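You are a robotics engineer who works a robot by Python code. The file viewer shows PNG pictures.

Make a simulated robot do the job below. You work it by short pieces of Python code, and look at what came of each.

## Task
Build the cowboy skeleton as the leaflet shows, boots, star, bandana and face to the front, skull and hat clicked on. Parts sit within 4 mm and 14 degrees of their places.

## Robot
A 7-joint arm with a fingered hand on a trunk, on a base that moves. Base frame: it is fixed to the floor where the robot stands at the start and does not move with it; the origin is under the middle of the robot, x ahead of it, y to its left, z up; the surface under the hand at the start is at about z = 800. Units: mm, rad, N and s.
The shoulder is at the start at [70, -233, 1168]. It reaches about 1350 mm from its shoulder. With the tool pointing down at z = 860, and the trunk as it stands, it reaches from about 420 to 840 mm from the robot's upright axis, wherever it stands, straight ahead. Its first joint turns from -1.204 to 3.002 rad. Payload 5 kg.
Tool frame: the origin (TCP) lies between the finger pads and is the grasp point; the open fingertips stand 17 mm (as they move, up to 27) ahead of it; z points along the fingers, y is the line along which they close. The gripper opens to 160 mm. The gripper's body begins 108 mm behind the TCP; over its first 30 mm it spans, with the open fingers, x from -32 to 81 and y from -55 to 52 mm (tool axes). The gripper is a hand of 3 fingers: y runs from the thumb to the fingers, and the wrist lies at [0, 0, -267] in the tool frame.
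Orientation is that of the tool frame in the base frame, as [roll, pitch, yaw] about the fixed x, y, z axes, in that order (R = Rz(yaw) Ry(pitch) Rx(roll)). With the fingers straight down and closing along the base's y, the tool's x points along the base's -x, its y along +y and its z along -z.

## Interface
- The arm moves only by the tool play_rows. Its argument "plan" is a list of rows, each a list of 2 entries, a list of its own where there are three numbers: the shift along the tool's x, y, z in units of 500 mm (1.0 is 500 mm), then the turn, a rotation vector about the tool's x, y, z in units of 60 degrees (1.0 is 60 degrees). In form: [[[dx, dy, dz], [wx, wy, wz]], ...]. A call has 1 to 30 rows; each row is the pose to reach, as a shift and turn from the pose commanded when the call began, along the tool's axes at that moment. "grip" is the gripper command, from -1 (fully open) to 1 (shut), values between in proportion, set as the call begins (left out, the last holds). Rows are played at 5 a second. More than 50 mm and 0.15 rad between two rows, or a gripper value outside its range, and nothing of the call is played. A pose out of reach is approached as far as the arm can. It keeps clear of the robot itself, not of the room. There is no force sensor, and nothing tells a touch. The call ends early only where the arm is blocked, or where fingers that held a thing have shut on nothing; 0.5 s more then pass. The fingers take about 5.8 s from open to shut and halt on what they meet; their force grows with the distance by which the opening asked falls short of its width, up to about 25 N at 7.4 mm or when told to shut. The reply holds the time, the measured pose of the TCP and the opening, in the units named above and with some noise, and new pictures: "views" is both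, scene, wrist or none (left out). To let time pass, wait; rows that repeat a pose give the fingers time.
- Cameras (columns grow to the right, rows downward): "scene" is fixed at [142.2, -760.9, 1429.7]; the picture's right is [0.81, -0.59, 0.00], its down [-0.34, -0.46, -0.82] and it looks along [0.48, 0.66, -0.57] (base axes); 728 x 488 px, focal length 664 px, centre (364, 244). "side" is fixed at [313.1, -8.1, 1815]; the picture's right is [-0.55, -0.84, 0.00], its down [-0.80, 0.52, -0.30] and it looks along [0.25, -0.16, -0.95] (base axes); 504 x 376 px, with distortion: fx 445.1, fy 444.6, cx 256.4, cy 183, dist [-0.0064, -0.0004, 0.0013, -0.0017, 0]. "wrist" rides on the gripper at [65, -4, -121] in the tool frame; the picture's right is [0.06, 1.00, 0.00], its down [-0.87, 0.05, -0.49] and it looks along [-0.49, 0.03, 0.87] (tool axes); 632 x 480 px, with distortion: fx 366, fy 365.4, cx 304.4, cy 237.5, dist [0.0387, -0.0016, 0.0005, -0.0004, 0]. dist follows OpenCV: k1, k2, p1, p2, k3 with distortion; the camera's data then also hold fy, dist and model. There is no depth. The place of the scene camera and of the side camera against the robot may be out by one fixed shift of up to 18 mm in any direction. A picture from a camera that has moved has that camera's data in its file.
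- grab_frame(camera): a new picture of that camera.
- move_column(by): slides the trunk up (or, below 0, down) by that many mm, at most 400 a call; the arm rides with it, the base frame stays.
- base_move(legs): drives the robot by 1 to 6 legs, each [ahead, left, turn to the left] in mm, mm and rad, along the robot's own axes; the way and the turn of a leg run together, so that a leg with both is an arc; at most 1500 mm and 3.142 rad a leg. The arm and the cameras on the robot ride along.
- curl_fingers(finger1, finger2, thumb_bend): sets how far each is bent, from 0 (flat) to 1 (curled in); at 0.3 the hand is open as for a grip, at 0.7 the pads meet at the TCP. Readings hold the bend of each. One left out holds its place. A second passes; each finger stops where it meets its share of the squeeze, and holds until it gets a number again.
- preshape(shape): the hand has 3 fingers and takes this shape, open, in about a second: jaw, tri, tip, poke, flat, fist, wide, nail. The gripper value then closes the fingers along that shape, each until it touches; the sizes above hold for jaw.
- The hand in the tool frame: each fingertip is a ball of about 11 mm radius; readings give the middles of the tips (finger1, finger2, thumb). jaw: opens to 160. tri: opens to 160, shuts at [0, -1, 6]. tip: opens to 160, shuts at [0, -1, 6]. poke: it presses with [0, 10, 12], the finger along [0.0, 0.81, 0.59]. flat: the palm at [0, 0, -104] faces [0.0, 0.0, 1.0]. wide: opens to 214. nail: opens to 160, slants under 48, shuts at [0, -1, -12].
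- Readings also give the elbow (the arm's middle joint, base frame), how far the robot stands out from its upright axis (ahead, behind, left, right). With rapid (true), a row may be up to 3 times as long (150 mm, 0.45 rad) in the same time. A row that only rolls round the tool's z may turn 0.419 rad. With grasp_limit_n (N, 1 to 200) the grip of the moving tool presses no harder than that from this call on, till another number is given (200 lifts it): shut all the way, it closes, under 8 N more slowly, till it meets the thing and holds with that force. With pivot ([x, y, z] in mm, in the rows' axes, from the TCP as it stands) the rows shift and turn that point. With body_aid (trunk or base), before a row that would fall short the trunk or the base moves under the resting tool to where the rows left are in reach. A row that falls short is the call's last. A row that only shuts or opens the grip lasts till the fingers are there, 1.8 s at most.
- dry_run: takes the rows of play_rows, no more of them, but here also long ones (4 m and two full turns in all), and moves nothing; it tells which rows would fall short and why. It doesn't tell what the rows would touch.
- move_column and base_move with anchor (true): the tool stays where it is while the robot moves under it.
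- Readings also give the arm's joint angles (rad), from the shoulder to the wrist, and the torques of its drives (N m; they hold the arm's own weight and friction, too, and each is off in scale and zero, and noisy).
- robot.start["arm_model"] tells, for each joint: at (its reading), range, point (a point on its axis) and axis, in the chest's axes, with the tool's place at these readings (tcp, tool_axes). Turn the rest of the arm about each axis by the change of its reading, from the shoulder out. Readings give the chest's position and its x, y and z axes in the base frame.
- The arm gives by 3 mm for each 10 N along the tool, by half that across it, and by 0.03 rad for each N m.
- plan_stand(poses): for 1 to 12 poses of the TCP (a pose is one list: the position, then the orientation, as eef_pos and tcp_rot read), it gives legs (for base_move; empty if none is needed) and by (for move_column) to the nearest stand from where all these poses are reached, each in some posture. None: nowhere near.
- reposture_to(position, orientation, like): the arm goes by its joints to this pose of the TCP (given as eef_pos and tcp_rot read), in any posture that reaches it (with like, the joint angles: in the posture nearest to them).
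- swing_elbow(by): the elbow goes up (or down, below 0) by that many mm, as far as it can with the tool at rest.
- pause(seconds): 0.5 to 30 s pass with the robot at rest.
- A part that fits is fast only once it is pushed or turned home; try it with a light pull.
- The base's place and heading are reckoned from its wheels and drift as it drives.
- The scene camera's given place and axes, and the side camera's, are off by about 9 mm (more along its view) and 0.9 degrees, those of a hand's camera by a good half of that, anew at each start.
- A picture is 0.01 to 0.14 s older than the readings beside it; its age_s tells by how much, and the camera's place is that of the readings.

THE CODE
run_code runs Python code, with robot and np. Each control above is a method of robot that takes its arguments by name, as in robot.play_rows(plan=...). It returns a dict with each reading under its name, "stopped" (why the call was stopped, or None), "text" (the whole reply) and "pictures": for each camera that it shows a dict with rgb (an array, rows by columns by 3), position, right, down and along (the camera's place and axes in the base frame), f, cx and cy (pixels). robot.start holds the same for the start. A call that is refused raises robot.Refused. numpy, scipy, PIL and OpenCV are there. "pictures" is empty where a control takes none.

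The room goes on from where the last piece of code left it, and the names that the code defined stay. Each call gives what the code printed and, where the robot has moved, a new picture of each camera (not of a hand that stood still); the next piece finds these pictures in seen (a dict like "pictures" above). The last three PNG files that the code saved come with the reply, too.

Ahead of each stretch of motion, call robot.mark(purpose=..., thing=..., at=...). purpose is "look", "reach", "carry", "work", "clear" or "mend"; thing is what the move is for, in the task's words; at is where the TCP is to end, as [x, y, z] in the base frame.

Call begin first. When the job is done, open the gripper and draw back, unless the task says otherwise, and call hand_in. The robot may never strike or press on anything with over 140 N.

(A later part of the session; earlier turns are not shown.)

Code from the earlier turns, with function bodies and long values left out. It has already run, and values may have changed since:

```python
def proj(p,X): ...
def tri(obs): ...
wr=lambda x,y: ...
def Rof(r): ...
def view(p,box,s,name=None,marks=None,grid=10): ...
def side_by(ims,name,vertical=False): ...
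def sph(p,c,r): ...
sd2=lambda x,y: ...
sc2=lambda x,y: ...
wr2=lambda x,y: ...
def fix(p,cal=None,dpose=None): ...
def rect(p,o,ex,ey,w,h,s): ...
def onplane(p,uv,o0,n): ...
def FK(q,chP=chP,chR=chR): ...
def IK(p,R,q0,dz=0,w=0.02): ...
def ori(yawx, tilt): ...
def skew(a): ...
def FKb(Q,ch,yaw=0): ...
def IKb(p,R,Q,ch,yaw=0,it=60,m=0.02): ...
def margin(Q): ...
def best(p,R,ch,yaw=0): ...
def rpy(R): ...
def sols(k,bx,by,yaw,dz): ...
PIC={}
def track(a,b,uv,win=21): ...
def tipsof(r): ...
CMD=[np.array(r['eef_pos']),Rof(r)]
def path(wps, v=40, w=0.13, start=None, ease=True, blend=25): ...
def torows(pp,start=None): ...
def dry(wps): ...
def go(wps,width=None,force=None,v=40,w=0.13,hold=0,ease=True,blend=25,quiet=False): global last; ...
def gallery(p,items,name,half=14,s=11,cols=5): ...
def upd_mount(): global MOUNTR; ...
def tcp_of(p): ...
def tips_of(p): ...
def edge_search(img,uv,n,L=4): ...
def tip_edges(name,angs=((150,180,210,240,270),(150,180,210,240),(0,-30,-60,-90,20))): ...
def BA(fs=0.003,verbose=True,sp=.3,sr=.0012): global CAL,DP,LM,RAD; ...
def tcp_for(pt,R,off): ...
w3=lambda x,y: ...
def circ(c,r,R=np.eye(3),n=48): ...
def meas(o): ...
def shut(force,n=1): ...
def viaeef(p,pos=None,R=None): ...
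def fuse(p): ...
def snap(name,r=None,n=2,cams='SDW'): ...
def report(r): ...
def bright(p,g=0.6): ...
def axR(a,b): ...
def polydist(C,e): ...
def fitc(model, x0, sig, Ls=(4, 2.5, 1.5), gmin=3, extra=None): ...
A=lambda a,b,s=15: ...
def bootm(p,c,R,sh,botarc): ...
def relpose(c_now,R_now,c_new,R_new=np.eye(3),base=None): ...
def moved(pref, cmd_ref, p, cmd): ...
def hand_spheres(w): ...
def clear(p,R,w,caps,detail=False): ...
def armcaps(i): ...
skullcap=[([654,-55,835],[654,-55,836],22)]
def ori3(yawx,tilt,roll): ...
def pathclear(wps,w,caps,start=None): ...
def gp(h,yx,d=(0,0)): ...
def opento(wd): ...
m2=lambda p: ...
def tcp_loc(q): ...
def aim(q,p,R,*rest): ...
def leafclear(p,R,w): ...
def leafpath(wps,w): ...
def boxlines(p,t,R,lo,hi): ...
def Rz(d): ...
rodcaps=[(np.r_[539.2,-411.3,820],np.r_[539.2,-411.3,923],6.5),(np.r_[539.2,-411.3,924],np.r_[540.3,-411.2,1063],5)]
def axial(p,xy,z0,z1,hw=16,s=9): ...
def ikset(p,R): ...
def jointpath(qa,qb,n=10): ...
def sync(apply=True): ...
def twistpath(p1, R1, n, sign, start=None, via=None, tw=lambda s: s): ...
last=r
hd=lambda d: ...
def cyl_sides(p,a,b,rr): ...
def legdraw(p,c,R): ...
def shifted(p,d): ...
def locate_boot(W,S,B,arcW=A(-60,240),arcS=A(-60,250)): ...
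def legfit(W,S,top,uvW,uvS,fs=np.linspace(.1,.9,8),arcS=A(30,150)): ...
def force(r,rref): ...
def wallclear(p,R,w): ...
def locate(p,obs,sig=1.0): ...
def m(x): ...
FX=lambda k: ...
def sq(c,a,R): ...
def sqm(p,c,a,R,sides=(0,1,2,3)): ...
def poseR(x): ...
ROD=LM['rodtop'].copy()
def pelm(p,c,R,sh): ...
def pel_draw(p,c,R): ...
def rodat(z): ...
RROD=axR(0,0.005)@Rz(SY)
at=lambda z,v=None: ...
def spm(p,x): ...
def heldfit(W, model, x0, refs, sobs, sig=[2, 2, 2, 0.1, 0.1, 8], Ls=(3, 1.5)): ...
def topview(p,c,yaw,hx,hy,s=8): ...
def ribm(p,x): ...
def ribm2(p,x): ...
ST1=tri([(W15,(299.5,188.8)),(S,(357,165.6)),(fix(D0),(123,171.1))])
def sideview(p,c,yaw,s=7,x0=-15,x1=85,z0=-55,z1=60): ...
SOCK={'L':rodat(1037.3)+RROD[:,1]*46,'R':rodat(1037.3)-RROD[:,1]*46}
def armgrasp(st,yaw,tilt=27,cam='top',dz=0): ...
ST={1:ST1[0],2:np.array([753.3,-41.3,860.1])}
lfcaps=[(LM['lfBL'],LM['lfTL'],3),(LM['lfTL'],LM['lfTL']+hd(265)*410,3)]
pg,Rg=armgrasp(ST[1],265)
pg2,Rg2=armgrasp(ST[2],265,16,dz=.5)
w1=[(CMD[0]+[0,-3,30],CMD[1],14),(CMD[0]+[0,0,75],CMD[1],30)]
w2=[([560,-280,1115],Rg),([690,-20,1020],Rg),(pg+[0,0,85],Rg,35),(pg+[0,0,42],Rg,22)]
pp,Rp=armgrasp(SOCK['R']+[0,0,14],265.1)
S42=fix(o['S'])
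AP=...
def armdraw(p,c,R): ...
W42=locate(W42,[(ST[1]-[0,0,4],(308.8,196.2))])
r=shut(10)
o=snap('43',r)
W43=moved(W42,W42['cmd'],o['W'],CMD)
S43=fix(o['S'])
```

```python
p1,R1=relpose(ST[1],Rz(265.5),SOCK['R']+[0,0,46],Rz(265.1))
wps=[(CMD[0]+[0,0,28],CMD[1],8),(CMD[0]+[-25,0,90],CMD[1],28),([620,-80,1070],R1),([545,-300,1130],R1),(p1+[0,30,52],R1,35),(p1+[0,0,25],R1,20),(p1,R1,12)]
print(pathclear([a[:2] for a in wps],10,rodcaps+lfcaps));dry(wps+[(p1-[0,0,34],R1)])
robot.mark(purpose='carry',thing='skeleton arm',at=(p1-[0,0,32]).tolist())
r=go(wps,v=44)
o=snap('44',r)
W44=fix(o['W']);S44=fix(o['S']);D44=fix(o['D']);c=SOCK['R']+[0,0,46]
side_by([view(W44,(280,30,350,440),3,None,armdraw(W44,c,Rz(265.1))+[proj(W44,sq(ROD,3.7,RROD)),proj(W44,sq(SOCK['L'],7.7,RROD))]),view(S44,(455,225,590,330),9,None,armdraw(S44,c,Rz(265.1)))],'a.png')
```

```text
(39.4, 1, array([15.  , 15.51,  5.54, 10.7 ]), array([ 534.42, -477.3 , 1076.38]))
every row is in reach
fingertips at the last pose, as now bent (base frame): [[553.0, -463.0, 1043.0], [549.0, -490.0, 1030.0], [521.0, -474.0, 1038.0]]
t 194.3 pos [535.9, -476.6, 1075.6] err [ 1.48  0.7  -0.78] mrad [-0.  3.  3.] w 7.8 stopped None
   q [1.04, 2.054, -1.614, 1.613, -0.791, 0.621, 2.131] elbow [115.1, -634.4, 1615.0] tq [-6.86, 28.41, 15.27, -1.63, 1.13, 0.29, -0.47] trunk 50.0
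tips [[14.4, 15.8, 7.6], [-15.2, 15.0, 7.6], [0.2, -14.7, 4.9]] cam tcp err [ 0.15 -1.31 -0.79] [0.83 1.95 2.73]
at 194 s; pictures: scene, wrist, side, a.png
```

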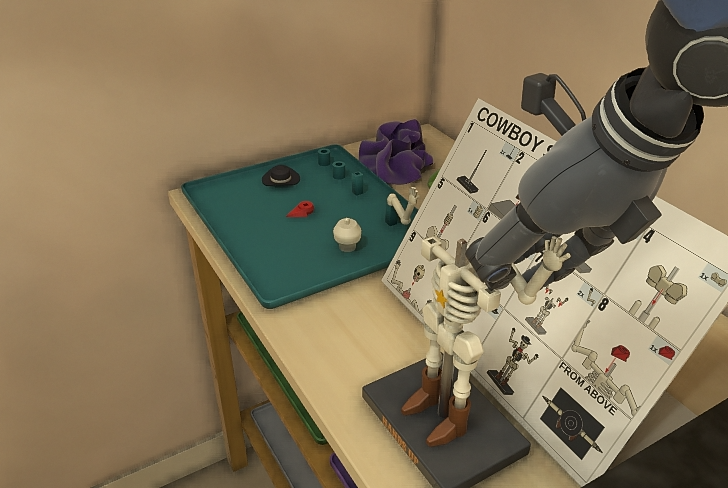

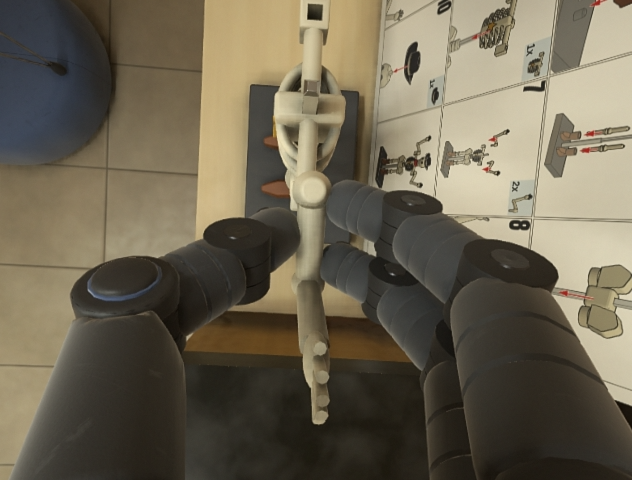

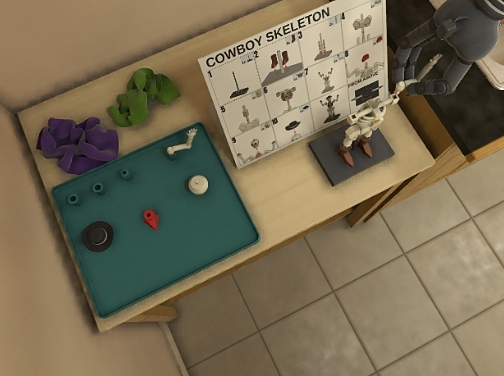

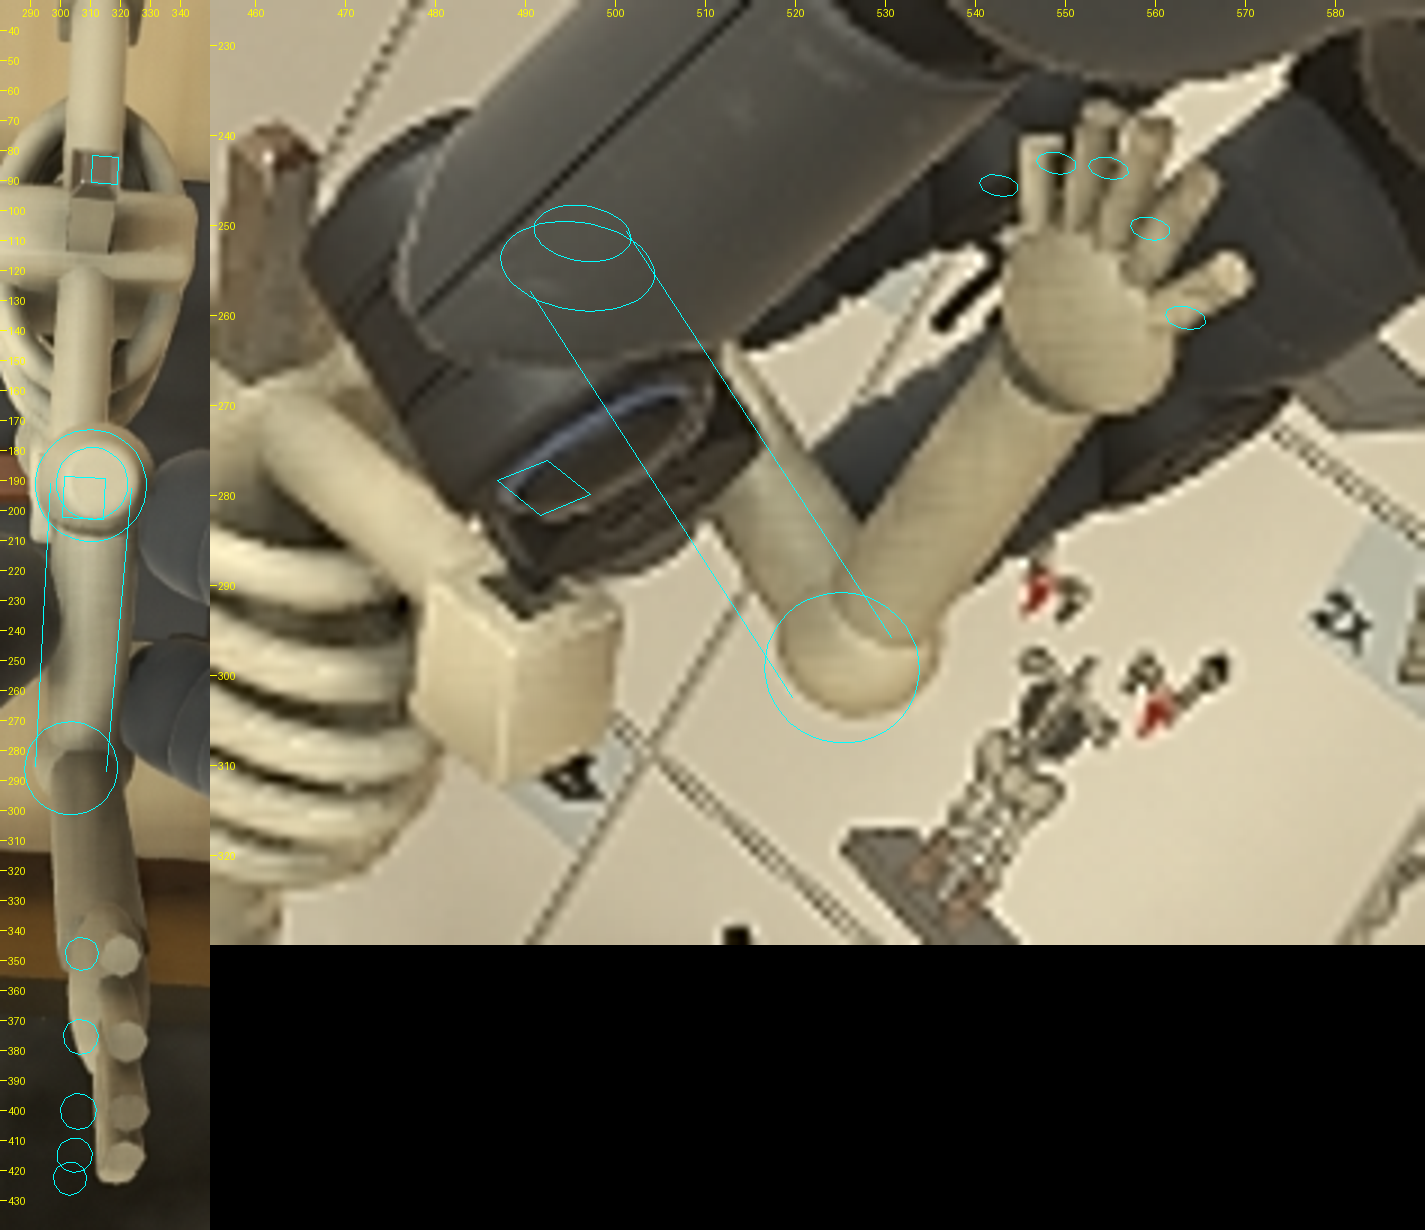

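```python
import inspect
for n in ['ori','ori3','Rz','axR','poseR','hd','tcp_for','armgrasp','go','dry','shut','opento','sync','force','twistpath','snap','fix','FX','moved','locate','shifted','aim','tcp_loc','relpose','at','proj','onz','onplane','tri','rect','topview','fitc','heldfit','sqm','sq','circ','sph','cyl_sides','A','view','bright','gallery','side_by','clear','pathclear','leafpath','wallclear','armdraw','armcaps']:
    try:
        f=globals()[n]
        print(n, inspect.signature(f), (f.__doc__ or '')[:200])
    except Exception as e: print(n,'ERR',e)
print(AP)
print(SOCK, ST, CMD)
print(last.keys())
print({k:(v if k!='rgb' else v.shape) for k,v in W44.items()})
print({k:(v if k!='rgb' else v.shape) for k,v in S44.items()})
print({k:(v if k!='rgb' else v.shape) for k,v in D44.items()})
view(W44,(0,0,632,480),2,'w.png')
view(S44,(400,180,660,400),4,'s.png')
view(D44,(0,0,504,376),2,'d.png')
```

```text
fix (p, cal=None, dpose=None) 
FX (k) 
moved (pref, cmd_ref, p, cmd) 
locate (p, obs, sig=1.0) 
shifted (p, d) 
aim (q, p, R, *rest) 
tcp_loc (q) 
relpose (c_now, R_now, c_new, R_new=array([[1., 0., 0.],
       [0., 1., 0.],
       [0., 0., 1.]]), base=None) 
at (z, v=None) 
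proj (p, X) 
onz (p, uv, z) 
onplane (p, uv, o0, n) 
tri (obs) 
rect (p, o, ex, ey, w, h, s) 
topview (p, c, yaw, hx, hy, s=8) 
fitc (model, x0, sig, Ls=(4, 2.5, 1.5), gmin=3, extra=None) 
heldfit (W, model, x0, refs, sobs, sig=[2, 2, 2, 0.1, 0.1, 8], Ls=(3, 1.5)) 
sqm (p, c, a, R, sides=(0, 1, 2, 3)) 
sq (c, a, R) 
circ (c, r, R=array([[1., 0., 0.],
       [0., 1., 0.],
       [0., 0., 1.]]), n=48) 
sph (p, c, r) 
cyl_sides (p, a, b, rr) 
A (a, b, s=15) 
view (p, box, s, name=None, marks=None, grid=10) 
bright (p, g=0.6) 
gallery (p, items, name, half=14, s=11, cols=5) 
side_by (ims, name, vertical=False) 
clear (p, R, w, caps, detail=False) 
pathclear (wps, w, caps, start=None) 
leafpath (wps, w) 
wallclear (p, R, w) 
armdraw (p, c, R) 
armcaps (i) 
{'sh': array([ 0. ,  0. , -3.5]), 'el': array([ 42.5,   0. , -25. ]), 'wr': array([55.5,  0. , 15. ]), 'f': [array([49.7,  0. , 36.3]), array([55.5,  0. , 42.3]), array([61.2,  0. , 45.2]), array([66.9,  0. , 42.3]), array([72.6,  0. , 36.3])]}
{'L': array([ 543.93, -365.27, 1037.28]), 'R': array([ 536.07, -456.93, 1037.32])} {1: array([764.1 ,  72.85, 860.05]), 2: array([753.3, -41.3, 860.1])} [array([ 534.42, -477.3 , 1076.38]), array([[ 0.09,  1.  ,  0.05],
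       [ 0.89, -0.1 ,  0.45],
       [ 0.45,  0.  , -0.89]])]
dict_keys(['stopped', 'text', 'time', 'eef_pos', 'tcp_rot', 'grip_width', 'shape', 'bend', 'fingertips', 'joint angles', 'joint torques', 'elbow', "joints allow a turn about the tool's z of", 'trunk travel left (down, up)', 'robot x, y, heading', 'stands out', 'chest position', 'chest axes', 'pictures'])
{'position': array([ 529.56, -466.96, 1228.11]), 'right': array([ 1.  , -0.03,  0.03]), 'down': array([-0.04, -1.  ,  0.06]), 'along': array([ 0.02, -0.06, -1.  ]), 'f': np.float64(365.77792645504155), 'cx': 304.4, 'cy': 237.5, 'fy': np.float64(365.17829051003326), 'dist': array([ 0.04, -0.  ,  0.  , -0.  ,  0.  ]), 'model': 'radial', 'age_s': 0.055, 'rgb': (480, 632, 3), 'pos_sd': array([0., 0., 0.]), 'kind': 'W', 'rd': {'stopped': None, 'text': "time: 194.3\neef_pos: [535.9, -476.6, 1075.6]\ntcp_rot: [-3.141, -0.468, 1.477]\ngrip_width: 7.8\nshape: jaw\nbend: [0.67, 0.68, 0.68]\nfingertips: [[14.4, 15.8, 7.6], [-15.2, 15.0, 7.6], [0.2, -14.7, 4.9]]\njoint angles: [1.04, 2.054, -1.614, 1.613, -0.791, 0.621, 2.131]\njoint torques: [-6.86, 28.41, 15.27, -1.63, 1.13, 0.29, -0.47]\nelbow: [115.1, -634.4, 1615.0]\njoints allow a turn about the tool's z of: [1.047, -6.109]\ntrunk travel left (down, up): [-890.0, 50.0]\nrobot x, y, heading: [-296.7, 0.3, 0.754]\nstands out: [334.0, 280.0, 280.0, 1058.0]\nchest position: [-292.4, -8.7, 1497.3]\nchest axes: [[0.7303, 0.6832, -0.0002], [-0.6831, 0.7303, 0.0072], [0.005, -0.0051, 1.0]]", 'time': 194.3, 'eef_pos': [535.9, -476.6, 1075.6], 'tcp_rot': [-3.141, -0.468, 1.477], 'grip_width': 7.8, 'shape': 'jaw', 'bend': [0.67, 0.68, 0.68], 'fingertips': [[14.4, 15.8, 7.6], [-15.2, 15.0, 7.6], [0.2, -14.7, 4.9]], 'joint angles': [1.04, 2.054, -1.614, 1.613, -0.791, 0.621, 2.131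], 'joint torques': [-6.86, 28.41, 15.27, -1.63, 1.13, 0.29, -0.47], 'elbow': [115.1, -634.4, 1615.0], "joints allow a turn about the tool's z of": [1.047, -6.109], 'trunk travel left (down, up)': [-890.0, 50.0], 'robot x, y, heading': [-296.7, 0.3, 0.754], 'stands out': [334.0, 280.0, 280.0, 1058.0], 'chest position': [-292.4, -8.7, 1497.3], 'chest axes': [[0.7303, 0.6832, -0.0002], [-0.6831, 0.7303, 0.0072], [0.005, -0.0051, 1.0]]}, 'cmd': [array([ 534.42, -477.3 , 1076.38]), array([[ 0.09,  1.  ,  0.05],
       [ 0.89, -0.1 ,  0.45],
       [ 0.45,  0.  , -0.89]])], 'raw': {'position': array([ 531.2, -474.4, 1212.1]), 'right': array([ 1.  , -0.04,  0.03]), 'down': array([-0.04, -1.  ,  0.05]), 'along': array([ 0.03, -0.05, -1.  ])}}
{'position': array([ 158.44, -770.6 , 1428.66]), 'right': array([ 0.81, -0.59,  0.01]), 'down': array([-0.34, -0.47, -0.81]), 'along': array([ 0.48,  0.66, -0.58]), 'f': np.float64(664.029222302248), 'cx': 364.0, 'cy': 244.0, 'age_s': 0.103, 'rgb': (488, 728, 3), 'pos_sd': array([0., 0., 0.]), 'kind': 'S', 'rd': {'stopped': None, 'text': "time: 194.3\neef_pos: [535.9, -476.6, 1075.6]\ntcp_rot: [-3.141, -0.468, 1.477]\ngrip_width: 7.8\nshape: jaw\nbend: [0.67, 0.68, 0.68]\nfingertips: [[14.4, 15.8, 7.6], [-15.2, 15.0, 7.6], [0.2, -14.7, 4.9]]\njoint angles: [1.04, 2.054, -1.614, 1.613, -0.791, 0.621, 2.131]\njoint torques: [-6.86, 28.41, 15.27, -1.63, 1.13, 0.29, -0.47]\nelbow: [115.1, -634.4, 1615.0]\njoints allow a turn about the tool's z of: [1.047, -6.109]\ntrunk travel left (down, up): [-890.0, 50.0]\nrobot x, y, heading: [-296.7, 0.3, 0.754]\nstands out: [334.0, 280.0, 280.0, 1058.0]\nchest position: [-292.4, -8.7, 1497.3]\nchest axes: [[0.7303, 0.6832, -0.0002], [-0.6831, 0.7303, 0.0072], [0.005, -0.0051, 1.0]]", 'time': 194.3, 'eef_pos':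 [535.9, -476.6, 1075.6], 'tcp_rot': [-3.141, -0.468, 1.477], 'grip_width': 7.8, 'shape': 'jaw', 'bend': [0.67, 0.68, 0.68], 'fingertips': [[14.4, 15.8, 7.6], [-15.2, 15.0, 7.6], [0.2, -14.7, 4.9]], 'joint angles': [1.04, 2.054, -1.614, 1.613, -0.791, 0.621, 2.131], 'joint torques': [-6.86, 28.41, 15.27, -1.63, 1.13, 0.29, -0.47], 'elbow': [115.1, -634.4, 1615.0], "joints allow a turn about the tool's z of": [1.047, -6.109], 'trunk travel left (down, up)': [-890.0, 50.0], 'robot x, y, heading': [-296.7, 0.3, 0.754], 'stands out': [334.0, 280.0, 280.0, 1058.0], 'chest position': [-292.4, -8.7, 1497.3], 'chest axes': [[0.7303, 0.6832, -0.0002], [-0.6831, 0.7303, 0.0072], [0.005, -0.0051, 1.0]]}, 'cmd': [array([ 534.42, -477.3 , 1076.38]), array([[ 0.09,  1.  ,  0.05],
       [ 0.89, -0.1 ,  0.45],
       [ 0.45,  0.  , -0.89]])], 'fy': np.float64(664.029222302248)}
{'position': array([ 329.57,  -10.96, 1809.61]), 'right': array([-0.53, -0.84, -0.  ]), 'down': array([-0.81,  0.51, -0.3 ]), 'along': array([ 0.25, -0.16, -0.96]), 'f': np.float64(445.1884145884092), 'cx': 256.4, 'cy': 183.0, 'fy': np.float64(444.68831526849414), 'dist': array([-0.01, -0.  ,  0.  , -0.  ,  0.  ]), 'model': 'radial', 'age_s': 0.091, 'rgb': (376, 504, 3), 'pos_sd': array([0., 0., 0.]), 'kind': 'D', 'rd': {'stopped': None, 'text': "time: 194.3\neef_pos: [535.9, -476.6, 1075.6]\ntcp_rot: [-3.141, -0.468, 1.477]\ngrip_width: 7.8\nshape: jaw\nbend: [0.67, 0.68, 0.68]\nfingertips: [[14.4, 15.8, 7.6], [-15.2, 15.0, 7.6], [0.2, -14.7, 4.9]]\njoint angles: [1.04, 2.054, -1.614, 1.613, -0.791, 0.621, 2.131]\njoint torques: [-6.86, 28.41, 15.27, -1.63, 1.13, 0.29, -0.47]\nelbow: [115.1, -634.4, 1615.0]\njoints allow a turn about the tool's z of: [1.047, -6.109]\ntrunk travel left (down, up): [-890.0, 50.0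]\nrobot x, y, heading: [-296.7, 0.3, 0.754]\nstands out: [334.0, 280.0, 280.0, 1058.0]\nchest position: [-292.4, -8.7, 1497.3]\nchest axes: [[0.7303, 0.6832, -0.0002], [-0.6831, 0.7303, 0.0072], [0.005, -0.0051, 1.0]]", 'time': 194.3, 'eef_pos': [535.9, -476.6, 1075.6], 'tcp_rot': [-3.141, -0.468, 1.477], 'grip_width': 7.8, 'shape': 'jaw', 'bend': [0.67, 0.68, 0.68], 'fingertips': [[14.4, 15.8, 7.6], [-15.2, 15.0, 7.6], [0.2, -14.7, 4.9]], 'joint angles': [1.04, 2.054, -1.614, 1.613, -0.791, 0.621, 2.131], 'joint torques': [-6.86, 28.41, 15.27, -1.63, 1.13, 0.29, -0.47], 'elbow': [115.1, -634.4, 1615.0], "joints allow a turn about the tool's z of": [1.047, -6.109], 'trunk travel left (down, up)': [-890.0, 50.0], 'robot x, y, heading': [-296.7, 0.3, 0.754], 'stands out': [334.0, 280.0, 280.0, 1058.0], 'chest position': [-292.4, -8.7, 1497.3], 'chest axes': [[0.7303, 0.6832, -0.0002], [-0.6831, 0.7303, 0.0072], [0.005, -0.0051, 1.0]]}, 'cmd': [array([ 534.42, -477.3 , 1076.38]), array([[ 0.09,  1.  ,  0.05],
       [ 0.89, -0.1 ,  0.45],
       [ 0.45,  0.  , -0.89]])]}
at 194 s; pictures: w.png, s.png, d.png
```

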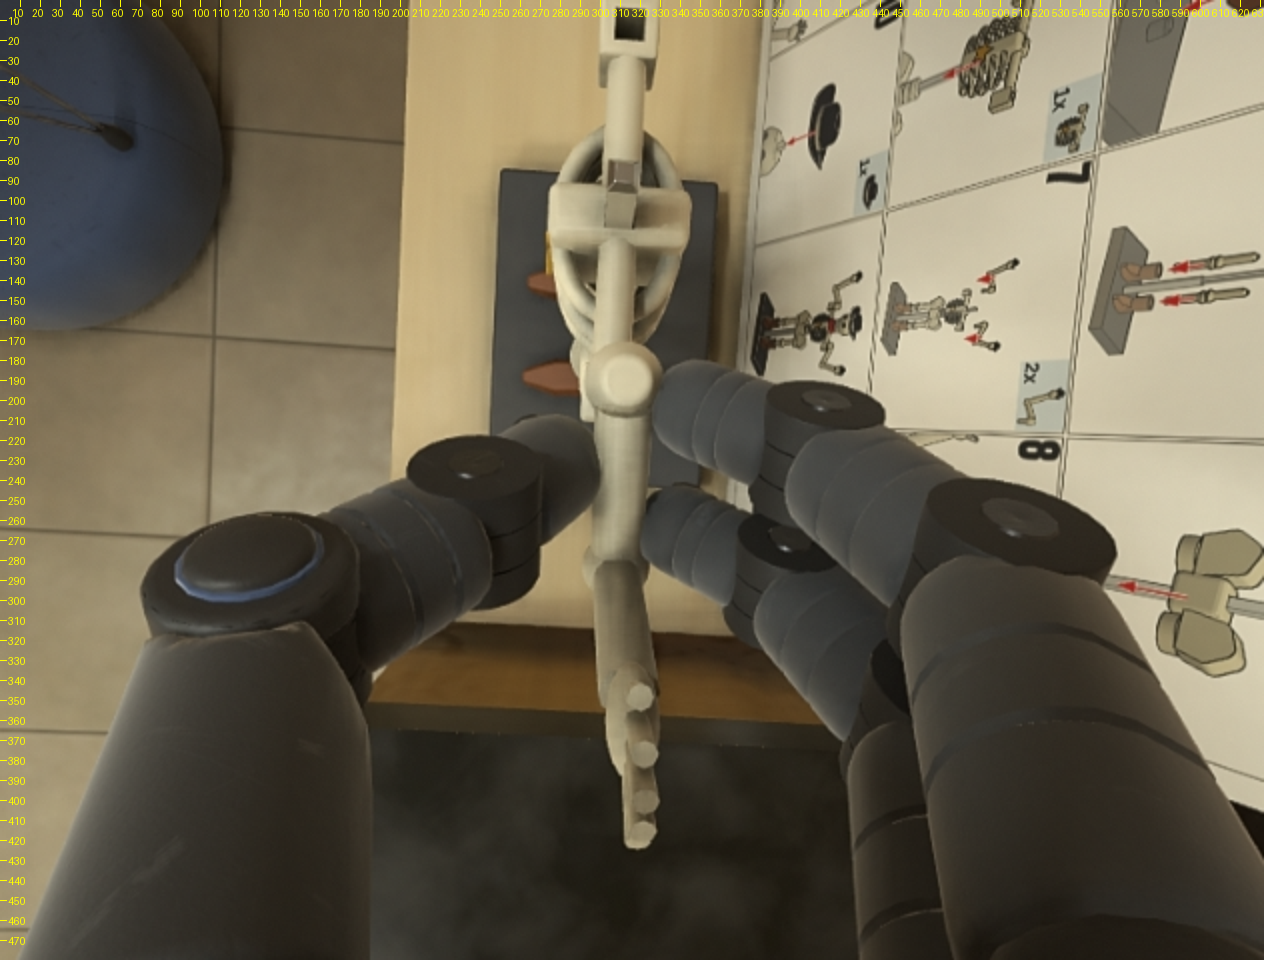

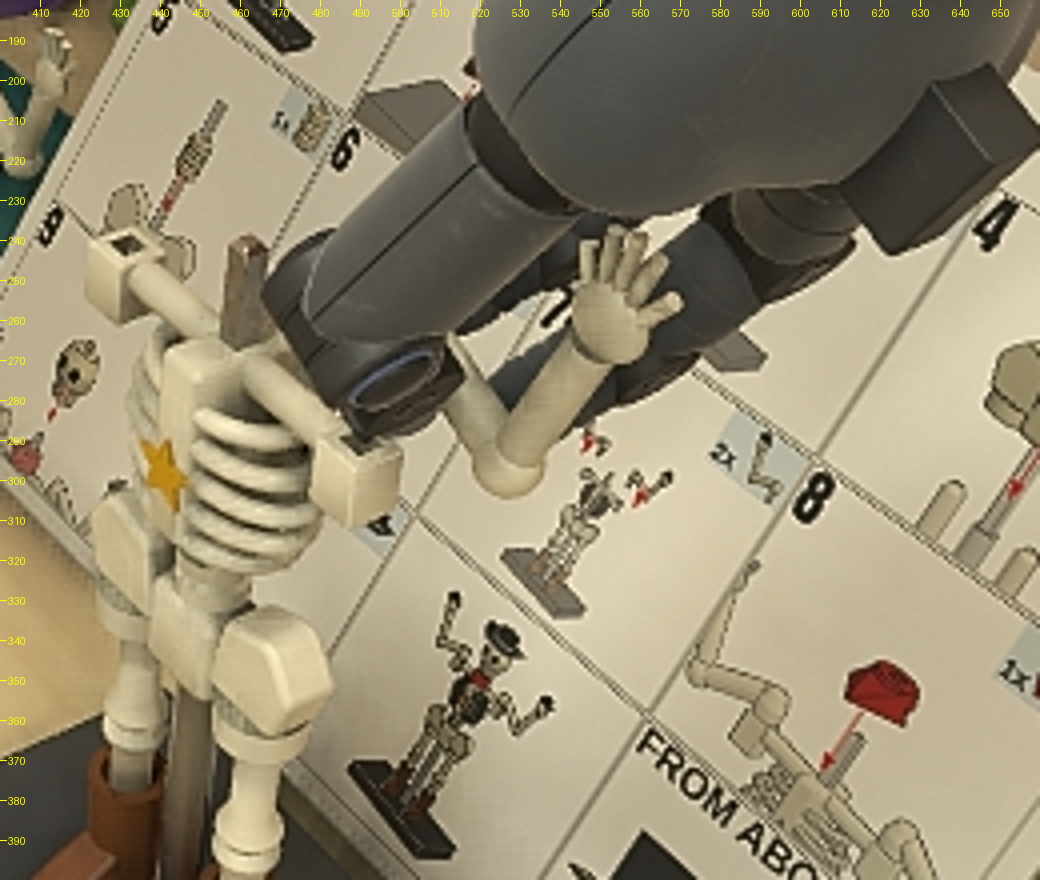

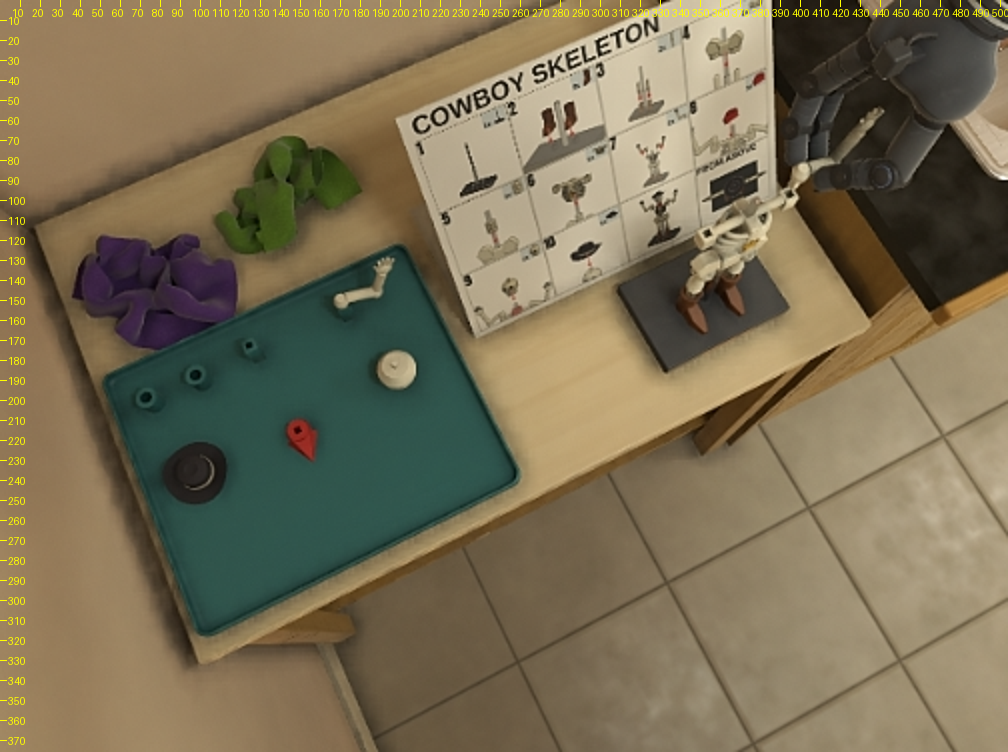

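```python
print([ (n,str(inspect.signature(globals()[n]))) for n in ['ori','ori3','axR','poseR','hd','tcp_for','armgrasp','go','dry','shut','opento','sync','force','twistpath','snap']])
print(sorted(PIC.keys()))
a=view(W44,(270,160,360,440),6,'a.png')
b=view(FX('W42'),(270,160,360,440),6,'b.png')
c=view(FX('W43'),(270,160,360,440),6,'c.png') if 'W43' in PIC else b
print(type(a))
side_by([a,b,c],'w.png')
view(D44,(370,40,460,130),10,'d.png')
```

```text
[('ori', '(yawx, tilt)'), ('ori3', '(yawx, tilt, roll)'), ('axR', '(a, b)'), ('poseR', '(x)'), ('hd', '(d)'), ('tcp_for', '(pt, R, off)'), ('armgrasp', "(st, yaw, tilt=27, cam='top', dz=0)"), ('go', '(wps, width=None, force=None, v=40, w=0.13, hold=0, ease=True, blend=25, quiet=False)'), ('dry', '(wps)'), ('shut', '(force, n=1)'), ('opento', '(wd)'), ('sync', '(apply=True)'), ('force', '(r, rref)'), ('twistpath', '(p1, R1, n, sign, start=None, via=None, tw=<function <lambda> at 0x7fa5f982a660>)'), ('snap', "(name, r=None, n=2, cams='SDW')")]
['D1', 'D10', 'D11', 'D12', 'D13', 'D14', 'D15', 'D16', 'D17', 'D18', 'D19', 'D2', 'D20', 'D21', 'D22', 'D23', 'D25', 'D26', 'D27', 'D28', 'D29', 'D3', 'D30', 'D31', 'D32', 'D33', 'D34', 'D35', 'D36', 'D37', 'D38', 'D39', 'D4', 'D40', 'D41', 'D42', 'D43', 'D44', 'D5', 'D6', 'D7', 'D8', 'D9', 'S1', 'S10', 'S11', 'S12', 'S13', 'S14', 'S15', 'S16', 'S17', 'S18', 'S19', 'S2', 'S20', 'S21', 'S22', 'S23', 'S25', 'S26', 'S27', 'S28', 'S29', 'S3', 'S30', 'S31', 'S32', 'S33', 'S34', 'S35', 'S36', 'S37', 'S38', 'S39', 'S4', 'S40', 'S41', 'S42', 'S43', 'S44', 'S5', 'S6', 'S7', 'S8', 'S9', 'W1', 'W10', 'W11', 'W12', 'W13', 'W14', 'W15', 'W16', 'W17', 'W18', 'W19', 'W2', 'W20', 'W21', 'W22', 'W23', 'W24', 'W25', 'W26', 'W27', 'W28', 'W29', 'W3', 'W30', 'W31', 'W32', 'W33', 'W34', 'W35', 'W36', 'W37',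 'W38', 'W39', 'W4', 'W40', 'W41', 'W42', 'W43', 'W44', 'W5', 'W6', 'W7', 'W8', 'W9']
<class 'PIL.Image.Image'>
at 194 s; pictures: c.png, w.png, d.png
```

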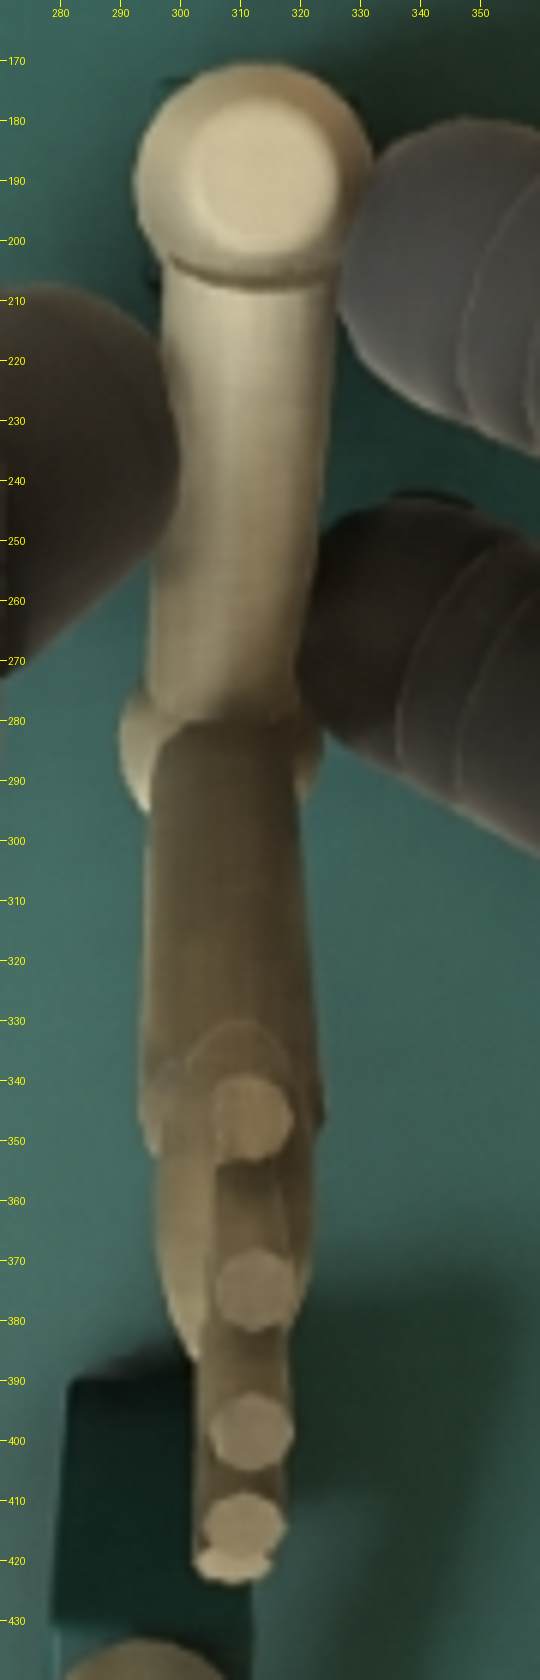

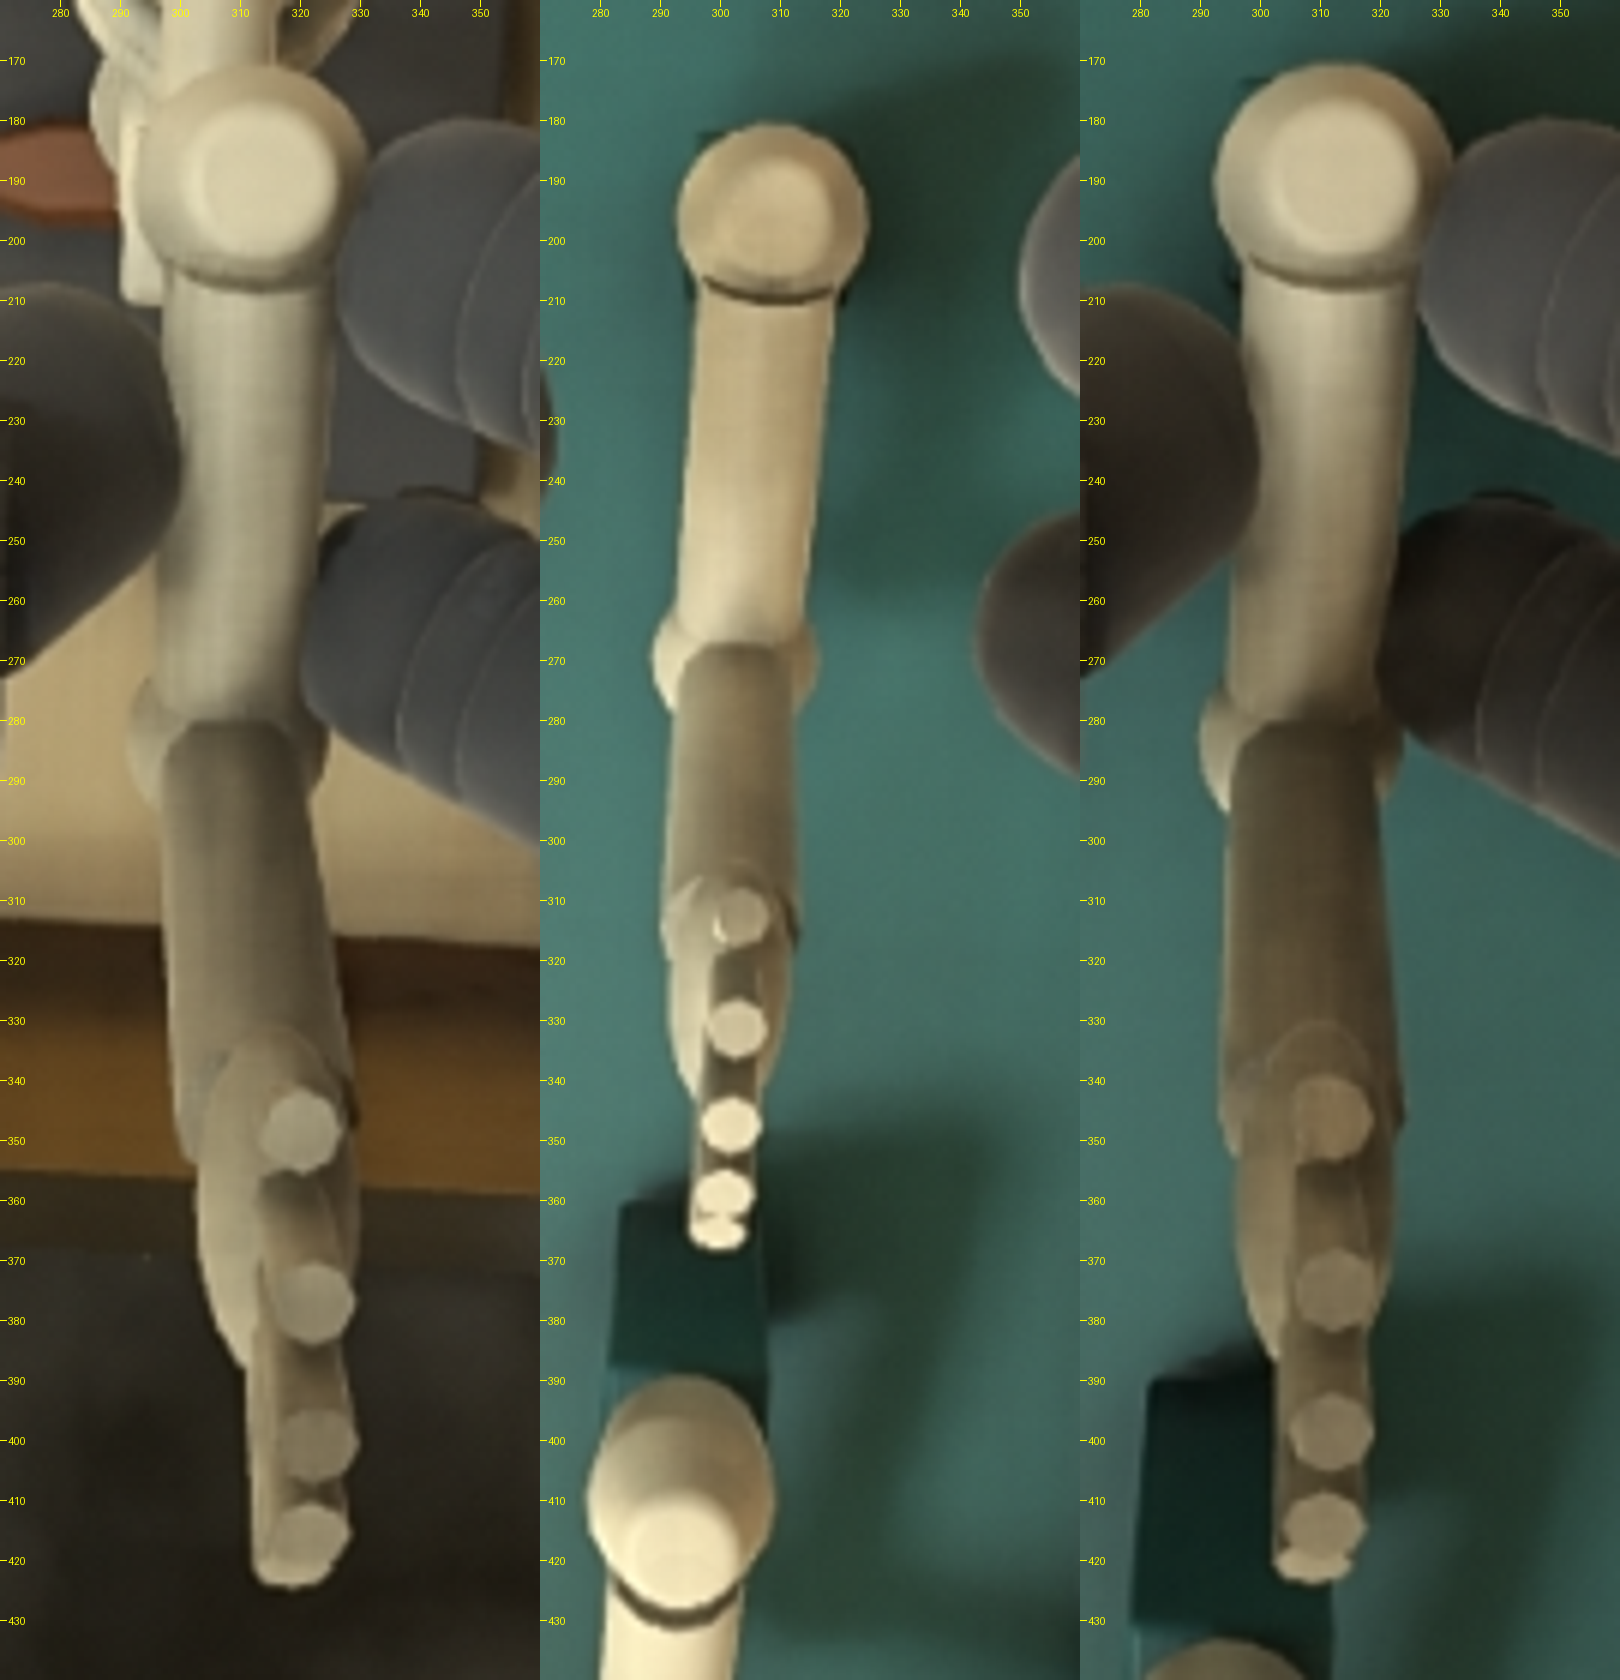

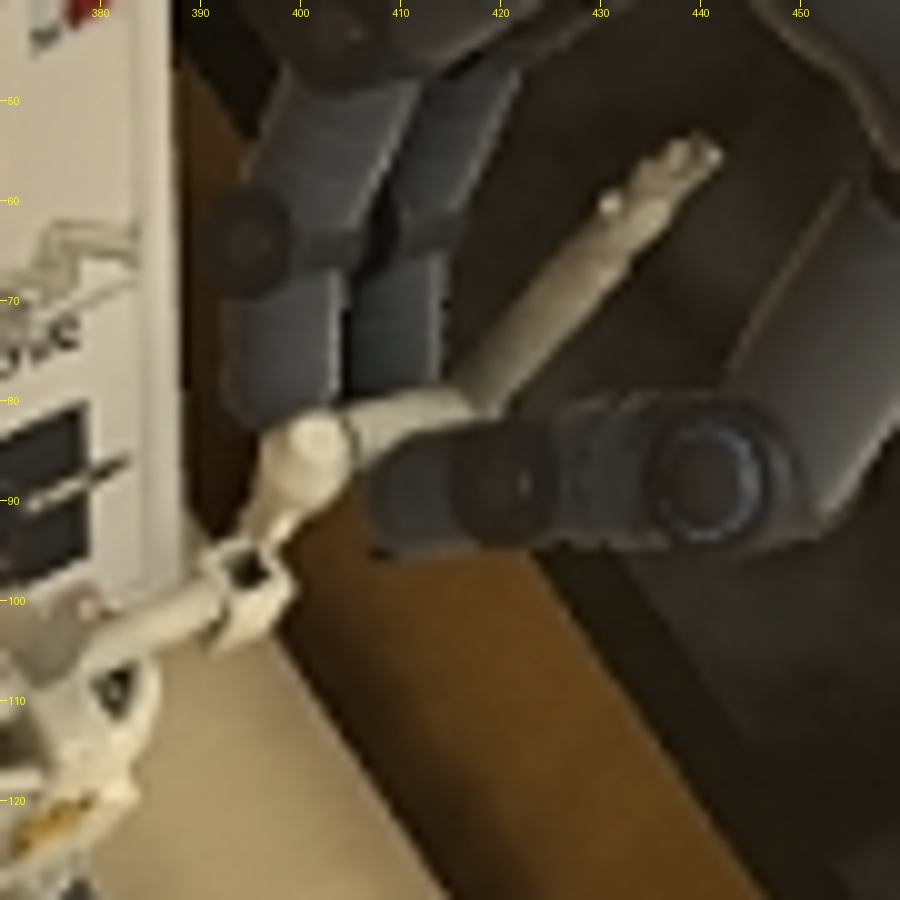

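```python
from scipy.optimize import least_squares
W42=FX('W42');W43=FX('W43')
print('rod',proj(W44,ROD),'L',proj(W44,SOCK['L']),'R',proj(W44,SOCK['R']))
a=view(W44,(280,0,350,110),10,'a.png',marks=[proj(W44,ROD),proj(W44,SOCK['L'])])
b=view(W44,(280,150,350,260),10,'b.png',marks=[proj(W44,SOCK['R'])])
side_by([a,b],'w.png')
print(proj(S44,SOCK['L']),proj(S44,SOCK['R']),proj(S44,ROD))
view(S44,(410,220,590,320),9,'s.png',marks=[proj(S44,SOCK['L']),proj(S44,SOCK['R']),proj(S44,ROD)])
view(D44,(340,70,420,130),14,'d.png',marks=[proj(D44,SOCK['L']),proj(D44,SOCK['R']),proj(D44,ROD)])
```

```text
rod [315.05  86.65] L [316.41  12.51] R [306.94 197.51]
[431.74 241.86] [490.32 291.07] [462.5  240.69]
at 194 s; pictures: w.png, s.png, d.png
```

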